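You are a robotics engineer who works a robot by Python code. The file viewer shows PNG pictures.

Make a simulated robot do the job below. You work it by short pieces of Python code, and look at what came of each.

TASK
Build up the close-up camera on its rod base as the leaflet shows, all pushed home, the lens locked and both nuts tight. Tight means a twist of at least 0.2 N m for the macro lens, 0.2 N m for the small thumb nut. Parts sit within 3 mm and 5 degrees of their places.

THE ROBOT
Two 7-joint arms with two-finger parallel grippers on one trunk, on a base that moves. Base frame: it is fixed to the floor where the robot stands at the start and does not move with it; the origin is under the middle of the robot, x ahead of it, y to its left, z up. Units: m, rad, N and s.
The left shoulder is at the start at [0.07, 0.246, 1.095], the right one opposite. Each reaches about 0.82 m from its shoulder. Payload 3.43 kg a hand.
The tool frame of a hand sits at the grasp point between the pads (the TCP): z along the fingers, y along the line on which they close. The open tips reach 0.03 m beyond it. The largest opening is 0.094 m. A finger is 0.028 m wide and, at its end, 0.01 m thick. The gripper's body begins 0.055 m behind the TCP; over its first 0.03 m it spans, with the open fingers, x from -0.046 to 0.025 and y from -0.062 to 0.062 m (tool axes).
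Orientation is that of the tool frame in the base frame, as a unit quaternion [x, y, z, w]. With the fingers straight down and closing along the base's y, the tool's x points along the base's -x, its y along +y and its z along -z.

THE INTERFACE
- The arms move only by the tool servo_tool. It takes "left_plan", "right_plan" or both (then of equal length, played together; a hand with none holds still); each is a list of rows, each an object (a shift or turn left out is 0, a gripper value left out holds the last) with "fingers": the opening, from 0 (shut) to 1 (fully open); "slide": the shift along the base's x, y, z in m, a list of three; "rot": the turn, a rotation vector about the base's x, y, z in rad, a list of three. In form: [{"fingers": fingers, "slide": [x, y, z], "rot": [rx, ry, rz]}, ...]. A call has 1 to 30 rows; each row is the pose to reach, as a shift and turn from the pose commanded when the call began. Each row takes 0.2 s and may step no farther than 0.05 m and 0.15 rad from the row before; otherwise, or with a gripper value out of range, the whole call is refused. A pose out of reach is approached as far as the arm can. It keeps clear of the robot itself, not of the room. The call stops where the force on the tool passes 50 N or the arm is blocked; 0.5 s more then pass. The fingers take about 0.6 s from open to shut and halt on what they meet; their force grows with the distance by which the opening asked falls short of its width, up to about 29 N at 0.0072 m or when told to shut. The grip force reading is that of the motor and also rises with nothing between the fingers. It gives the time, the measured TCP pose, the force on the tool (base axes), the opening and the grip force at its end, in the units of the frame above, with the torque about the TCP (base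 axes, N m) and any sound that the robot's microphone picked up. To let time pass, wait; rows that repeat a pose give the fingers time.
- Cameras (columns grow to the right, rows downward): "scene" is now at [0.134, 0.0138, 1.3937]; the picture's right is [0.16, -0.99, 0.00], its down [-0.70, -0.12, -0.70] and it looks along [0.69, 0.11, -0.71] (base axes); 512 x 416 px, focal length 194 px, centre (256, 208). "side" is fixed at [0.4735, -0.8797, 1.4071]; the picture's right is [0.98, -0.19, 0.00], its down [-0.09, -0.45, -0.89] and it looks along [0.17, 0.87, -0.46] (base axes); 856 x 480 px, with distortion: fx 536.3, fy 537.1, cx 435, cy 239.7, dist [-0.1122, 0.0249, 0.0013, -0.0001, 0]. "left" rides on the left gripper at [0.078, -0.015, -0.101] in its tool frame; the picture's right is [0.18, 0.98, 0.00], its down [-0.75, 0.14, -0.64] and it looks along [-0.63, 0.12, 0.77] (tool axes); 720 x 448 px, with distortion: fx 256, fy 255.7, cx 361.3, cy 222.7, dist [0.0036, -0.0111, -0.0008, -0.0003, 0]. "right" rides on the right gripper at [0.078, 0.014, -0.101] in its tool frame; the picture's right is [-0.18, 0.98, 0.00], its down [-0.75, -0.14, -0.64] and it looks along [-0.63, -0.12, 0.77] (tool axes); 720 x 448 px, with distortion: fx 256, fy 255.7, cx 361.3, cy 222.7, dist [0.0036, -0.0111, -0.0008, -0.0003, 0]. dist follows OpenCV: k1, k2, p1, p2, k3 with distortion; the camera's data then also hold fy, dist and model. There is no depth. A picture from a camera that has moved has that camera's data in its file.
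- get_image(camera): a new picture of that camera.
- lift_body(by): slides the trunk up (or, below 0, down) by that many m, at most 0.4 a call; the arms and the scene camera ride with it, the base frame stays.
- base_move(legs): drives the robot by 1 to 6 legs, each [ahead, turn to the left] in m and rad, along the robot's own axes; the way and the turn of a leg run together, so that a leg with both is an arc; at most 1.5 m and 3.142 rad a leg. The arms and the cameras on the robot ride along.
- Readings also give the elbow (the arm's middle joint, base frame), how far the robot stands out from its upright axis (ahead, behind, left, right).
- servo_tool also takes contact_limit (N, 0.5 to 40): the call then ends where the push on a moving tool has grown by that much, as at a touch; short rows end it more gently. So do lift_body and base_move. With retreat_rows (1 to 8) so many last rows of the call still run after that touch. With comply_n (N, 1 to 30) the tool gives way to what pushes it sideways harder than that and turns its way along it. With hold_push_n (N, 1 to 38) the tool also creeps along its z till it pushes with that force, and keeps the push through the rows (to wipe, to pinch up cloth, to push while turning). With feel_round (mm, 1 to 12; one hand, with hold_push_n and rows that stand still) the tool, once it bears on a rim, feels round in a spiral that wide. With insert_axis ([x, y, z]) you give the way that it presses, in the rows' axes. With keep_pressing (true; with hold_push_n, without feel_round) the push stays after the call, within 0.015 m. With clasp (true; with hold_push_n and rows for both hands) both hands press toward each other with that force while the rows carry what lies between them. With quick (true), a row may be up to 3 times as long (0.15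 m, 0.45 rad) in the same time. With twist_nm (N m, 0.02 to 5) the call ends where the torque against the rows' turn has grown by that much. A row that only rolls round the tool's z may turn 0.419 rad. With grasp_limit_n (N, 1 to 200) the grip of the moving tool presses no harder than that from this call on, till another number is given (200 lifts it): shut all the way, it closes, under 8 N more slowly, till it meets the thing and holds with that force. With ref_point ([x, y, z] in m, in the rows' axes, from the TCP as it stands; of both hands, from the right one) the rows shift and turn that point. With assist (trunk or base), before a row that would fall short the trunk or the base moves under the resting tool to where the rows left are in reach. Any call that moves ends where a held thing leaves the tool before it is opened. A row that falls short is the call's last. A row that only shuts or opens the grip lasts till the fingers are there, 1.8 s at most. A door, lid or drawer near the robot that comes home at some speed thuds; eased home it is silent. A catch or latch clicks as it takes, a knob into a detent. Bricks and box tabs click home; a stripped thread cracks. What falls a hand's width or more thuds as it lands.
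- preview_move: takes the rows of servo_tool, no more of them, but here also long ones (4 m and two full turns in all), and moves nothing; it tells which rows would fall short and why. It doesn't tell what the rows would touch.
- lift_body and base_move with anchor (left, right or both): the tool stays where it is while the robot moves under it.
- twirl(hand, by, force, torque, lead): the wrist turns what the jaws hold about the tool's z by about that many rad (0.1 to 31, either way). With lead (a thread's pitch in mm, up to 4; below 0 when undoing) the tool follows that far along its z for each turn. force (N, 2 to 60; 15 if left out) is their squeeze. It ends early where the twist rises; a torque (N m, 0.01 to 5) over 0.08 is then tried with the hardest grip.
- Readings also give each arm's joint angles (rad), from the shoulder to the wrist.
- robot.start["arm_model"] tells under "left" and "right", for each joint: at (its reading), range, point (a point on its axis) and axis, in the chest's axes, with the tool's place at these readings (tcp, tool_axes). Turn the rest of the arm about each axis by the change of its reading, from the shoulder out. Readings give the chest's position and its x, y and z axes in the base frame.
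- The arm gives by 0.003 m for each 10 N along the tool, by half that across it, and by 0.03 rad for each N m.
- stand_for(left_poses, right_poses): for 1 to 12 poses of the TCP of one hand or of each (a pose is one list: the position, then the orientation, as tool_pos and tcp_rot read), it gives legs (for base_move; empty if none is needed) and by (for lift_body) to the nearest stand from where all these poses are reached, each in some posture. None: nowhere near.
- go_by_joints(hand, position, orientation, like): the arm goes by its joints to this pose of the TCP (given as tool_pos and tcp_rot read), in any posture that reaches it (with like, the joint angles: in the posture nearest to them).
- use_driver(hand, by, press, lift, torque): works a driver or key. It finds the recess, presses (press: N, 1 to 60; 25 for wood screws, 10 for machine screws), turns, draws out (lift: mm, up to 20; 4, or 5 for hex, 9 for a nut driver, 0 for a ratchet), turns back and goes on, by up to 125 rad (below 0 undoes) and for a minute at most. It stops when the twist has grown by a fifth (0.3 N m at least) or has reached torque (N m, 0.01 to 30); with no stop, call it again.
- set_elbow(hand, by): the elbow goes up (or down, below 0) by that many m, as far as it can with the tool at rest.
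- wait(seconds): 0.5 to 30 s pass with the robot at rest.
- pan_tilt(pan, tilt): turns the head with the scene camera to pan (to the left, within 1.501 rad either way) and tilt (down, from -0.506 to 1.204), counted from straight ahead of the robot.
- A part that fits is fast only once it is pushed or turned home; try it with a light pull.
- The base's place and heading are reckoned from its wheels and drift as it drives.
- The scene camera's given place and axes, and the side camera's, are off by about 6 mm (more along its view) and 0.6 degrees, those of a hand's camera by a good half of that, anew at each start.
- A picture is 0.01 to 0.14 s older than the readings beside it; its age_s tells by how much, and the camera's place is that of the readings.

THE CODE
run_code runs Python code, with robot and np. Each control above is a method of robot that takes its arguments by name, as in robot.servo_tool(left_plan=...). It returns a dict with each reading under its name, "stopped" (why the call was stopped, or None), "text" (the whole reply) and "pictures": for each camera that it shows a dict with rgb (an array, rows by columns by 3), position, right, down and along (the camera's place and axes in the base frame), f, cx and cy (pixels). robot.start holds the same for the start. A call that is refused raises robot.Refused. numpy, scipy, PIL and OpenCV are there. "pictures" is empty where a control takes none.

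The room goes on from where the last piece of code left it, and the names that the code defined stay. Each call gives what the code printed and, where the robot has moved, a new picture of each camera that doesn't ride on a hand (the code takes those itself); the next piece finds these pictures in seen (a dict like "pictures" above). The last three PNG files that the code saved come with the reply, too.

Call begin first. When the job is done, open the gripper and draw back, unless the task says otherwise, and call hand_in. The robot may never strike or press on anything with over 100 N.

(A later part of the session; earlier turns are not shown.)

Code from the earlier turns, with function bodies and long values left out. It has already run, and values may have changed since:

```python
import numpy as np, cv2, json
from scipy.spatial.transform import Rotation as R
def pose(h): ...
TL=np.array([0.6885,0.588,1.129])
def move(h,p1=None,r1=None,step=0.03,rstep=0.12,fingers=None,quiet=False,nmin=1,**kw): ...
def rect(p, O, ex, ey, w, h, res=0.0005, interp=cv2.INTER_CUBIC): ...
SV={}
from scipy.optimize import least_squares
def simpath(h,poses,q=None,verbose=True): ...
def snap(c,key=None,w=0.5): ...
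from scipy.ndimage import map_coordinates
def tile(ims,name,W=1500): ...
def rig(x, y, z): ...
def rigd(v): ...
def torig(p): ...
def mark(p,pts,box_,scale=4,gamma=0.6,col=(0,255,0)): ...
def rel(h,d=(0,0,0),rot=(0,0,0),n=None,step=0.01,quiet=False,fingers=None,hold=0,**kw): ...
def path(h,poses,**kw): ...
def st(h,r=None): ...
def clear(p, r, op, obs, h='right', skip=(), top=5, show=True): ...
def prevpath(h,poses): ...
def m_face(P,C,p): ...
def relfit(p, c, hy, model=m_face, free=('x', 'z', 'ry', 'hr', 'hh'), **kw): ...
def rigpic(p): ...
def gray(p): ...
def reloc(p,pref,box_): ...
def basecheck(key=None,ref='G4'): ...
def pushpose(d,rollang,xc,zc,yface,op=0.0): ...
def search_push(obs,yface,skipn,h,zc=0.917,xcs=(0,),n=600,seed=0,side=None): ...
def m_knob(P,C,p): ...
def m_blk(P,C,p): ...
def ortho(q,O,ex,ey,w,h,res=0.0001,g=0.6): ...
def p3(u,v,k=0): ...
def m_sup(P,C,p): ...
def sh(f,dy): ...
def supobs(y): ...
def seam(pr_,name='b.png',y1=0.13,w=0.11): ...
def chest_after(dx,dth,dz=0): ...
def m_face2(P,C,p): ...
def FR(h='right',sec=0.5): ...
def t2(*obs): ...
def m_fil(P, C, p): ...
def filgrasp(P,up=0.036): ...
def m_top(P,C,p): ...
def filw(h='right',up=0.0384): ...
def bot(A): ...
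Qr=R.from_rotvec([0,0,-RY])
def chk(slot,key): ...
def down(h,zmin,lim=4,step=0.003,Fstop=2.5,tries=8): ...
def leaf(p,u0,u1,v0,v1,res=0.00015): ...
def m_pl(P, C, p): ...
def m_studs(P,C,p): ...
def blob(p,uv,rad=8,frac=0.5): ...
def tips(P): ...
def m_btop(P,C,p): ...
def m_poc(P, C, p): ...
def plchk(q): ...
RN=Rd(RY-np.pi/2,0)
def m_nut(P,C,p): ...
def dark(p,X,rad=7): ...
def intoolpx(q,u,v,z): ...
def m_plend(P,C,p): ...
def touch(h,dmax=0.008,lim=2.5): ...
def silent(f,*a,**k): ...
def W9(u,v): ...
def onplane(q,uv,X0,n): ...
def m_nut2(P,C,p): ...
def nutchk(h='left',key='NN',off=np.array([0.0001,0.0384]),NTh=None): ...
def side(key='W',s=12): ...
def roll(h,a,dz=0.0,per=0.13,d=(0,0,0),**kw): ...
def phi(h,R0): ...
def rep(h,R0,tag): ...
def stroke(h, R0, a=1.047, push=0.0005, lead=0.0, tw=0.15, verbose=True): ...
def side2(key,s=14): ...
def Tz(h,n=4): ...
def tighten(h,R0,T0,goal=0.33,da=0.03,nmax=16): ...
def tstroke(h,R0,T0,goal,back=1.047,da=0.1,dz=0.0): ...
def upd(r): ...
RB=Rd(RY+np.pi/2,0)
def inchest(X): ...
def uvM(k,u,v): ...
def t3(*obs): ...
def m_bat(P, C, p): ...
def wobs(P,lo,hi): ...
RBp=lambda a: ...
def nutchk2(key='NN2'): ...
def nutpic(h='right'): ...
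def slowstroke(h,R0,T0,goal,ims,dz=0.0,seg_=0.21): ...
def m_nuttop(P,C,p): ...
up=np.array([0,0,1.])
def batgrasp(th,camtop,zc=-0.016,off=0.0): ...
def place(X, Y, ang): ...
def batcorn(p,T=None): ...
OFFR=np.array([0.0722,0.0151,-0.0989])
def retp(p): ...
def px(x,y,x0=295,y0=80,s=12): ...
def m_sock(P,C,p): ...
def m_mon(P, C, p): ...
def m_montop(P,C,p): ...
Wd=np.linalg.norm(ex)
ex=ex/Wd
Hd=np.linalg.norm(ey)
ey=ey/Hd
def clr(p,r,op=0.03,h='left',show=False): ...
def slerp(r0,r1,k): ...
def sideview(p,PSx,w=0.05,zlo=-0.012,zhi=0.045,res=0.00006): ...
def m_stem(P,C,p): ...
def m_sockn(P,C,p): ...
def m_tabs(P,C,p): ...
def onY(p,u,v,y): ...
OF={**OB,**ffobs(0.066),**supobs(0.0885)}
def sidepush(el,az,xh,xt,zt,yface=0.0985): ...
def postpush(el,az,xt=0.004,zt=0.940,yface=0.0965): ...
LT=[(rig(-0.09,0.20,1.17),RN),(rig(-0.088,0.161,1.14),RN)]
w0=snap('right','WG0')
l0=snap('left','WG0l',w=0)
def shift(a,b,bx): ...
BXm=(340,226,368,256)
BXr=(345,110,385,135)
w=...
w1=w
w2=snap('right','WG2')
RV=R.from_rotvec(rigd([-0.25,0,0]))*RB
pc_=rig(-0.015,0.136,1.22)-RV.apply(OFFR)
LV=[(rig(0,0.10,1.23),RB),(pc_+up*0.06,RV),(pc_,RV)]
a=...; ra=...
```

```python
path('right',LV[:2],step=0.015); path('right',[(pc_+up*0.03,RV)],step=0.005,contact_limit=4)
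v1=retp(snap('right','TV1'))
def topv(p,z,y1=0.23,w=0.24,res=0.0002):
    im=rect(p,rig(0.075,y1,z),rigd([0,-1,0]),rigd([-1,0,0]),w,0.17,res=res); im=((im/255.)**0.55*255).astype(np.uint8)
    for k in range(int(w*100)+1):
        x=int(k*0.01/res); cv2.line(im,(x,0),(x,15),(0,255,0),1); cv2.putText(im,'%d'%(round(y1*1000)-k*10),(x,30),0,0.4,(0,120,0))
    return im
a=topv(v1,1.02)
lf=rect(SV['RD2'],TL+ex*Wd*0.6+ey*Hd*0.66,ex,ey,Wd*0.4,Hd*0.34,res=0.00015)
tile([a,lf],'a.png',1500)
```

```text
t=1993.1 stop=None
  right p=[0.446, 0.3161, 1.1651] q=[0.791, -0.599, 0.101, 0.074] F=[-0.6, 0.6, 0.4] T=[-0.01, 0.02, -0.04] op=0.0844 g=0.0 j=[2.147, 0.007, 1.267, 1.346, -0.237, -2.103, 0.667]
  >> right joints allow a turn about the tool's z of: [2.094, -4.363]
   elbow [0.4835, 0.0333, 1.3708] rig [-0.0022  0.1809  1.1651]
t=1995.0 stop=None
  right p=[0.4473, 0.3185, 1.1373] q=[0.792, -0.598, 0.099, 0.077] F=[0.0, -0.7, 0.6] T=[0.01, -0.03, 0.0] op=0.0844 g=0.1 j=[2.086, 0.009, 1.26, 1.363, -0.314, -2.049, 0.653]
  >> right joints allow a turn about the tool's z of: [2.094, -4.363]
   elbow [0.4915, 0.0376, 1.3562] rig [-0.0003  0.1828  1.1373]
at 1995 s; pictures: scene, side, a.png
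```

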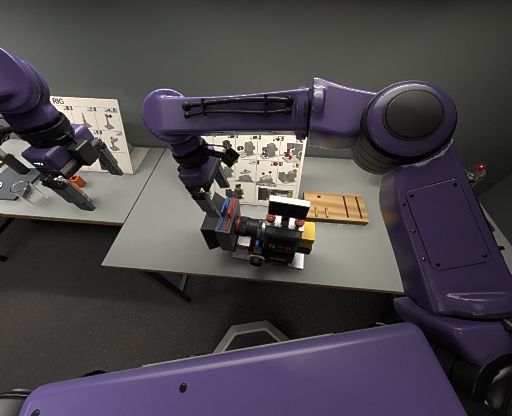

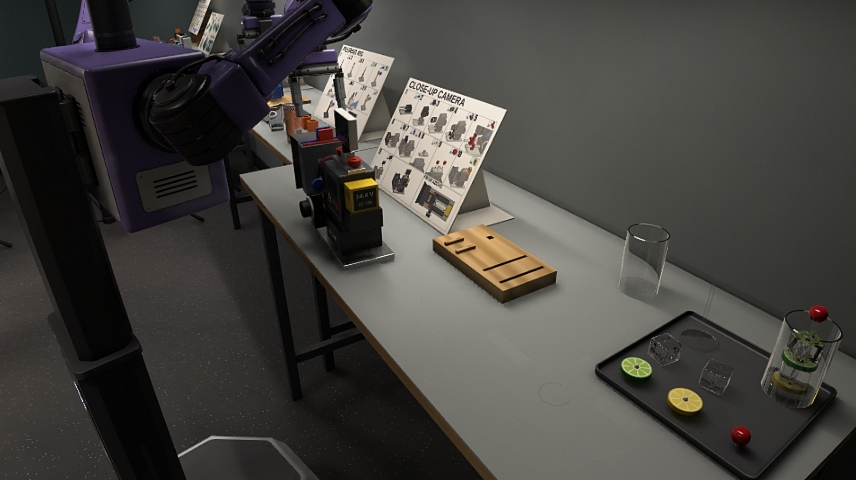

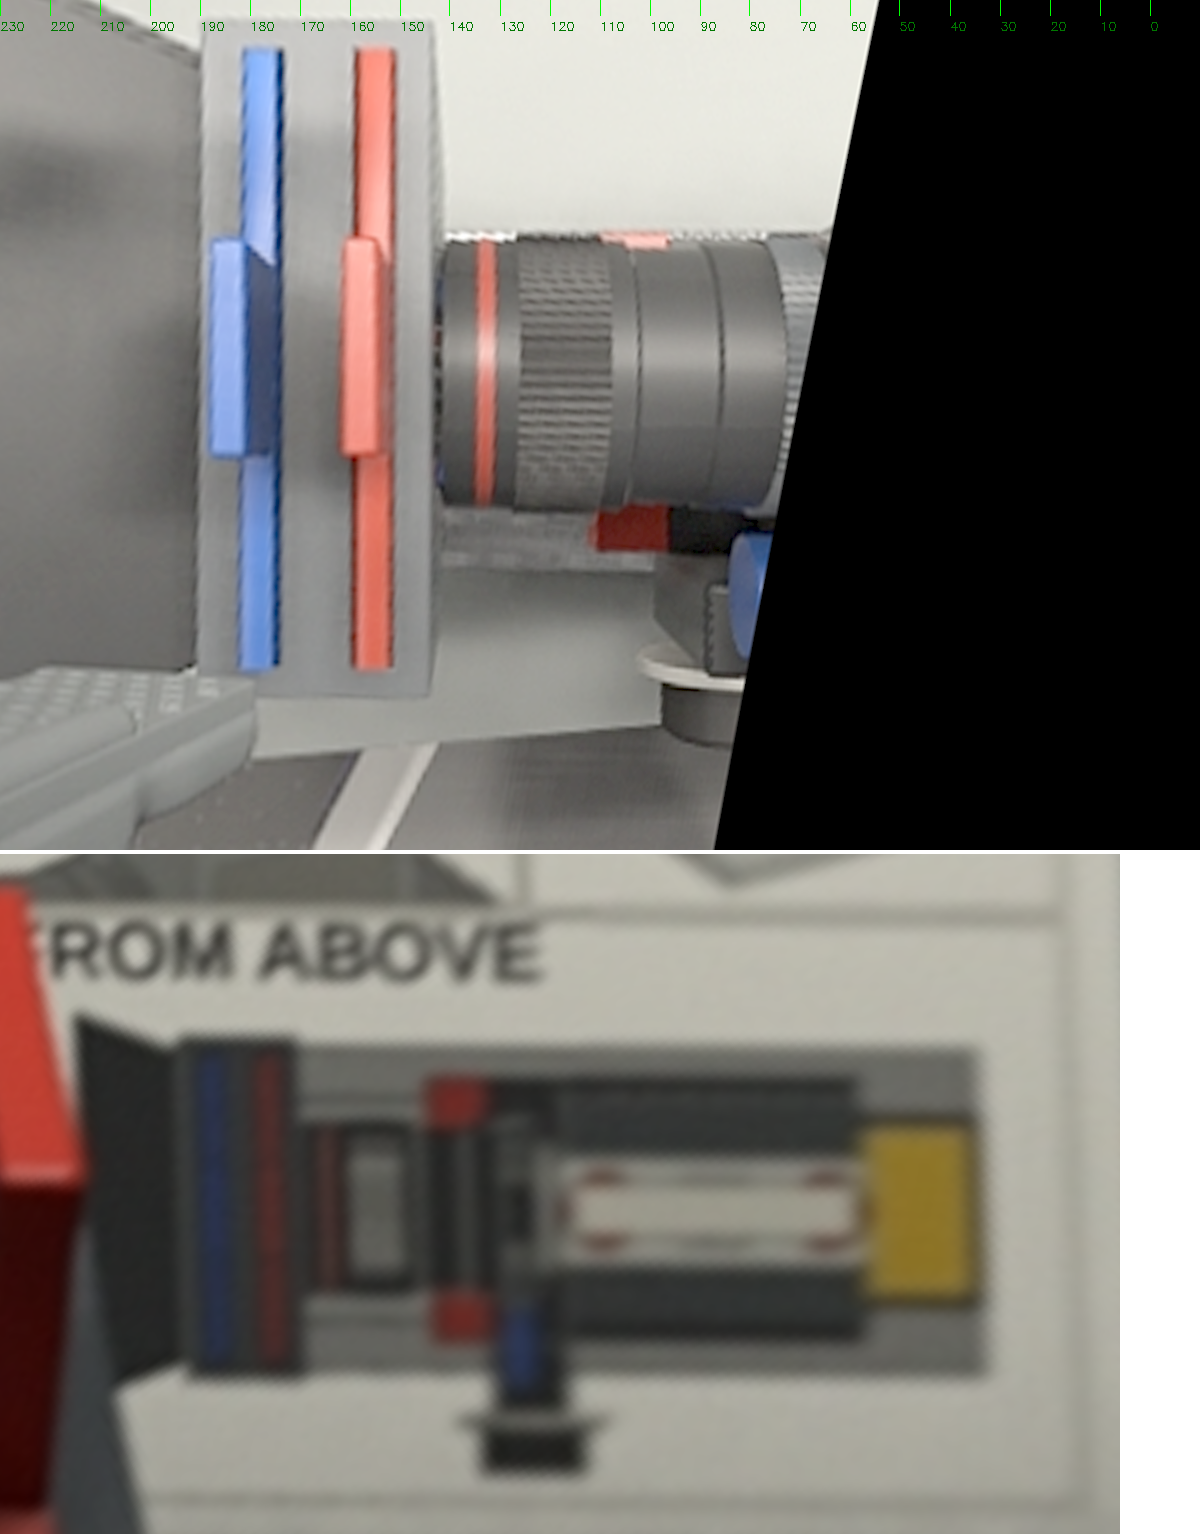

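```python
path('right',[(pc_+up*0.08,RV),(rig(0,0.10,1.25),RB),(rig(0.0,-0.08,1.25),RB),(rig(0.05,-0.30,1.20),RB)],step=0.02,fingers=1.0)
upd(robot.wait(seconds=2)); st('left'); st('right')
sA=robot.start['pictures']['side']; sB=snap('side',w=0); sc=snap('scene',w=0)
tile([mark(sA,[],(230,60,856,480),1.5,0.8),mark(sB,[],(230,60,856,480),1.5,0.8),mark(sc,[],(170,110,400,290),4,0.7)],'a.png',1950)
```

```text
t=2003.8 stop=None
  right p=[0.6281, -0.1329, 1.1986] q=[0.797, -0.604, -0.004, 0.002] F=[0.2, 0.6, -0.4] T=[0.02, 0.0, -0.04] op=0.0943 g=0.1 j=[2.061, 1.651, 1.618, 2.049, -0.023, -2.878, 0.508]
  >> right joints allow a turn about the tool's z of: [2.618, -3.491]
   elbow [0.4572, -0.3676, 1.226] rig [ 0.0497 -0.3008  1.1986]
 left rig [-0.0602  0.4186  1.2004] z [-0.004 -0.001 -1.   ] x [-0.001  1.    -0.001] F [-0.3  0.9  0.3] T [ 0.    0.01 -0.01] op 0.0941
 right rig [ 0.0498 -0.3004  1.1986] z [-0.006  0.001 -1.   ] x [-0.001 -1.    -0.001] F [-0.  -0.1  0.5] T [-0.03 -0.01  0.01] op 0.0943
at 2006 s; pictures: scene, side, a.png
```

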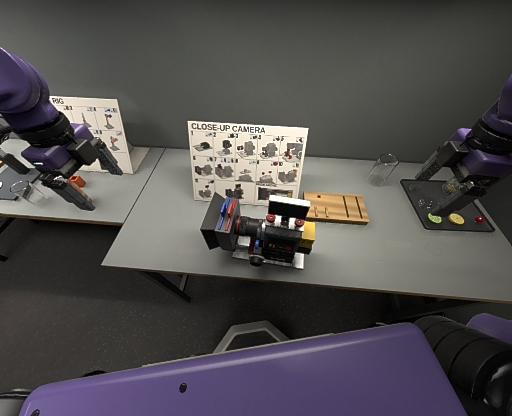

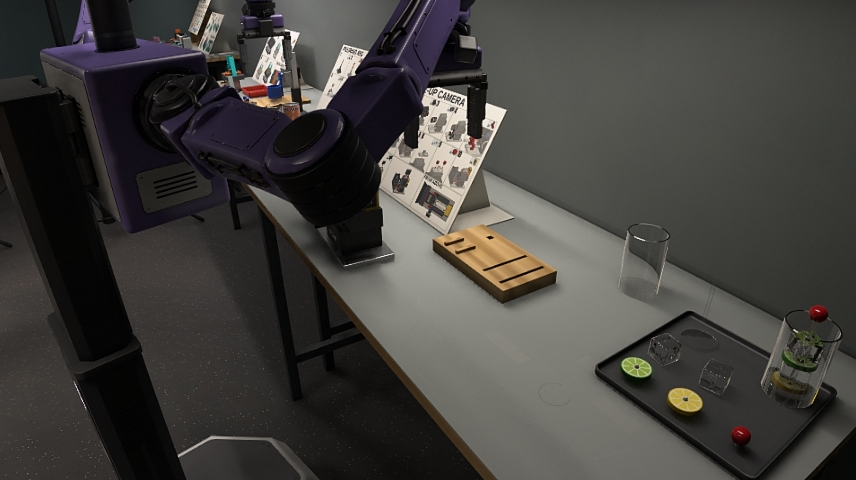

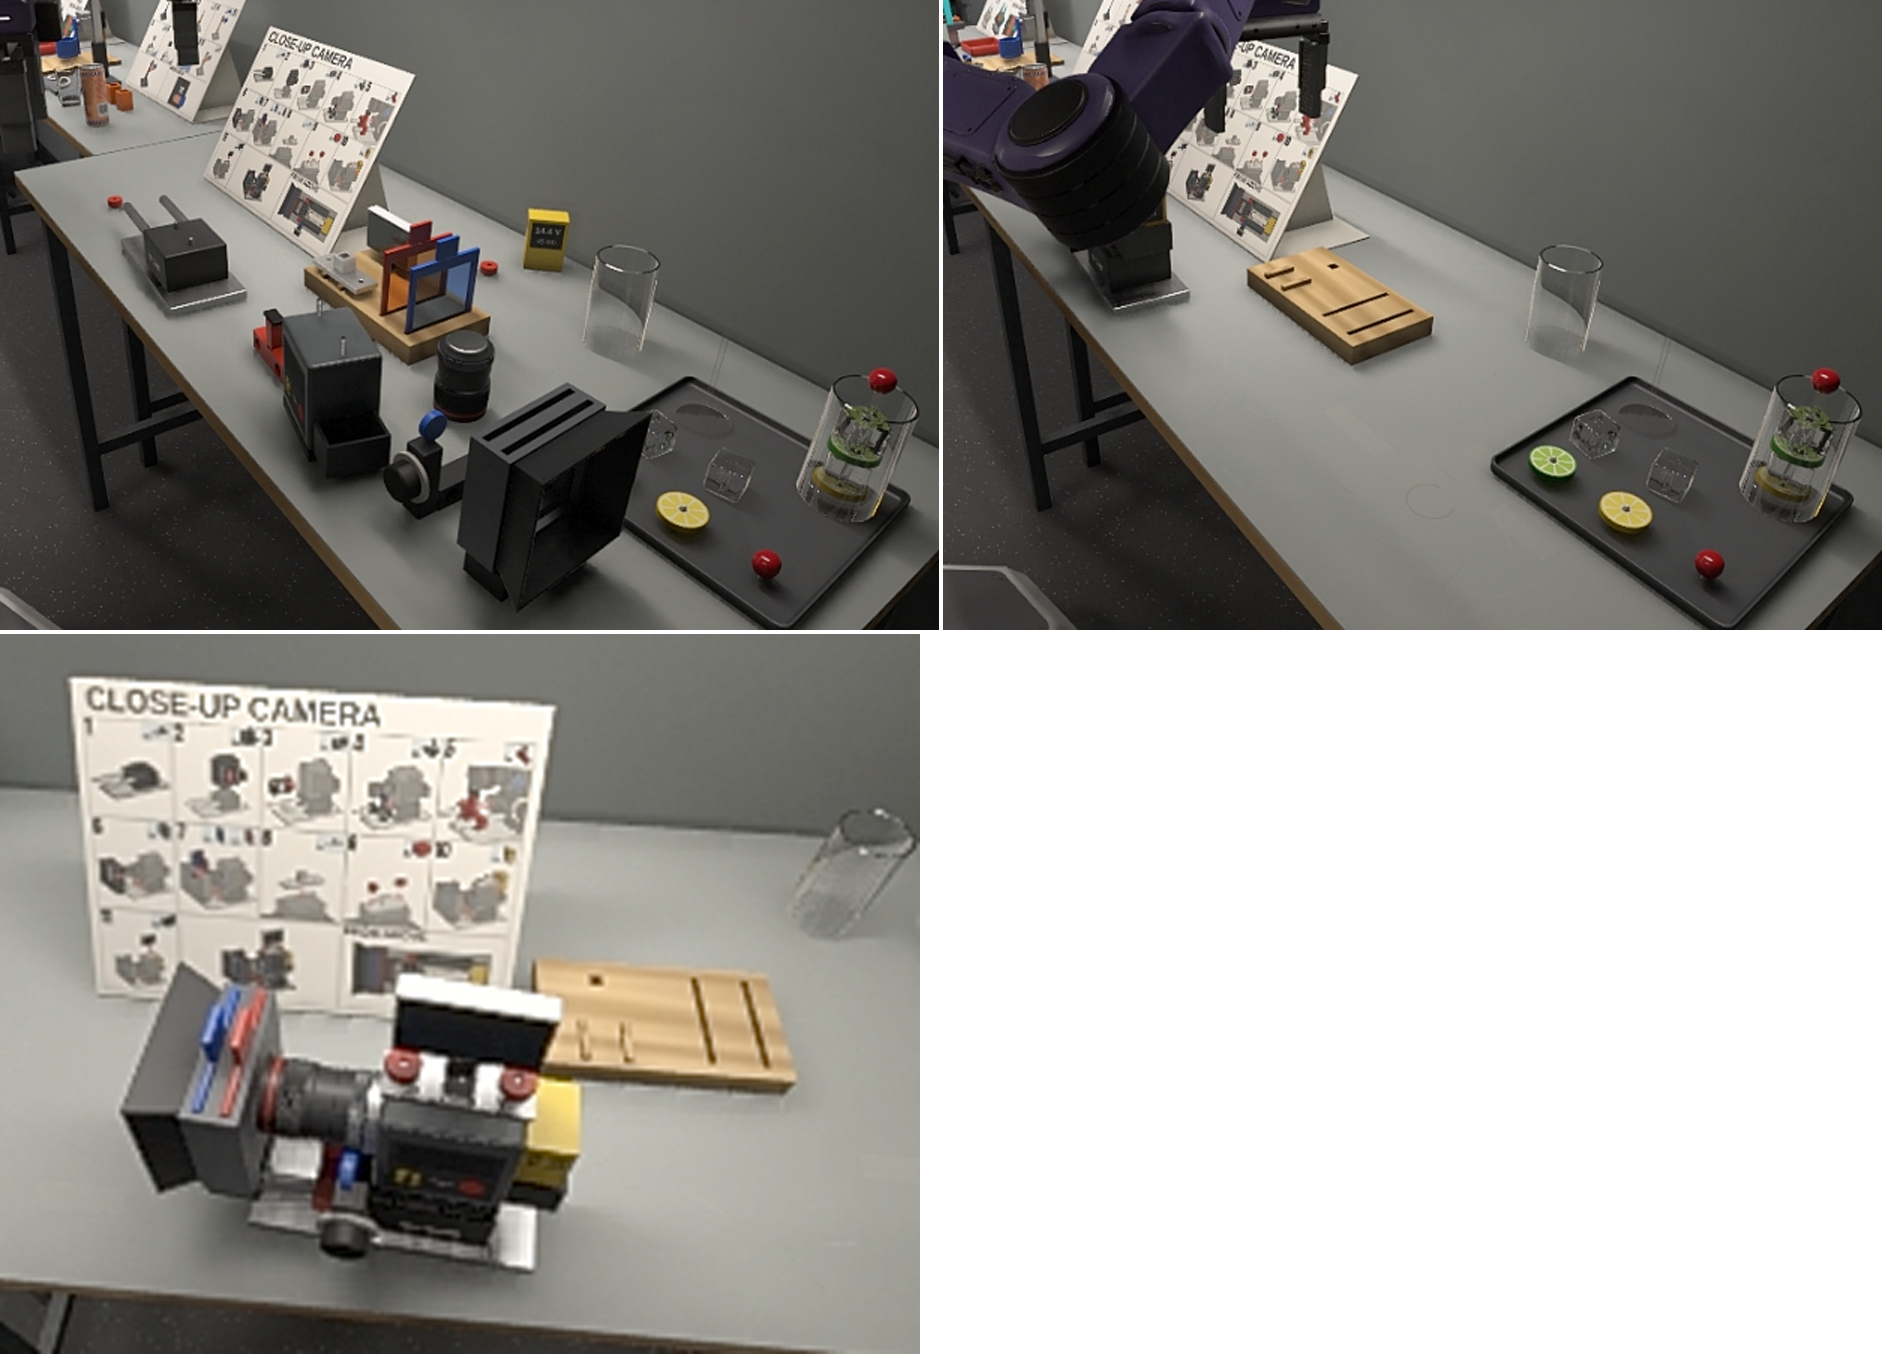

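Request:
hand_in()

```text
Handed in.
```

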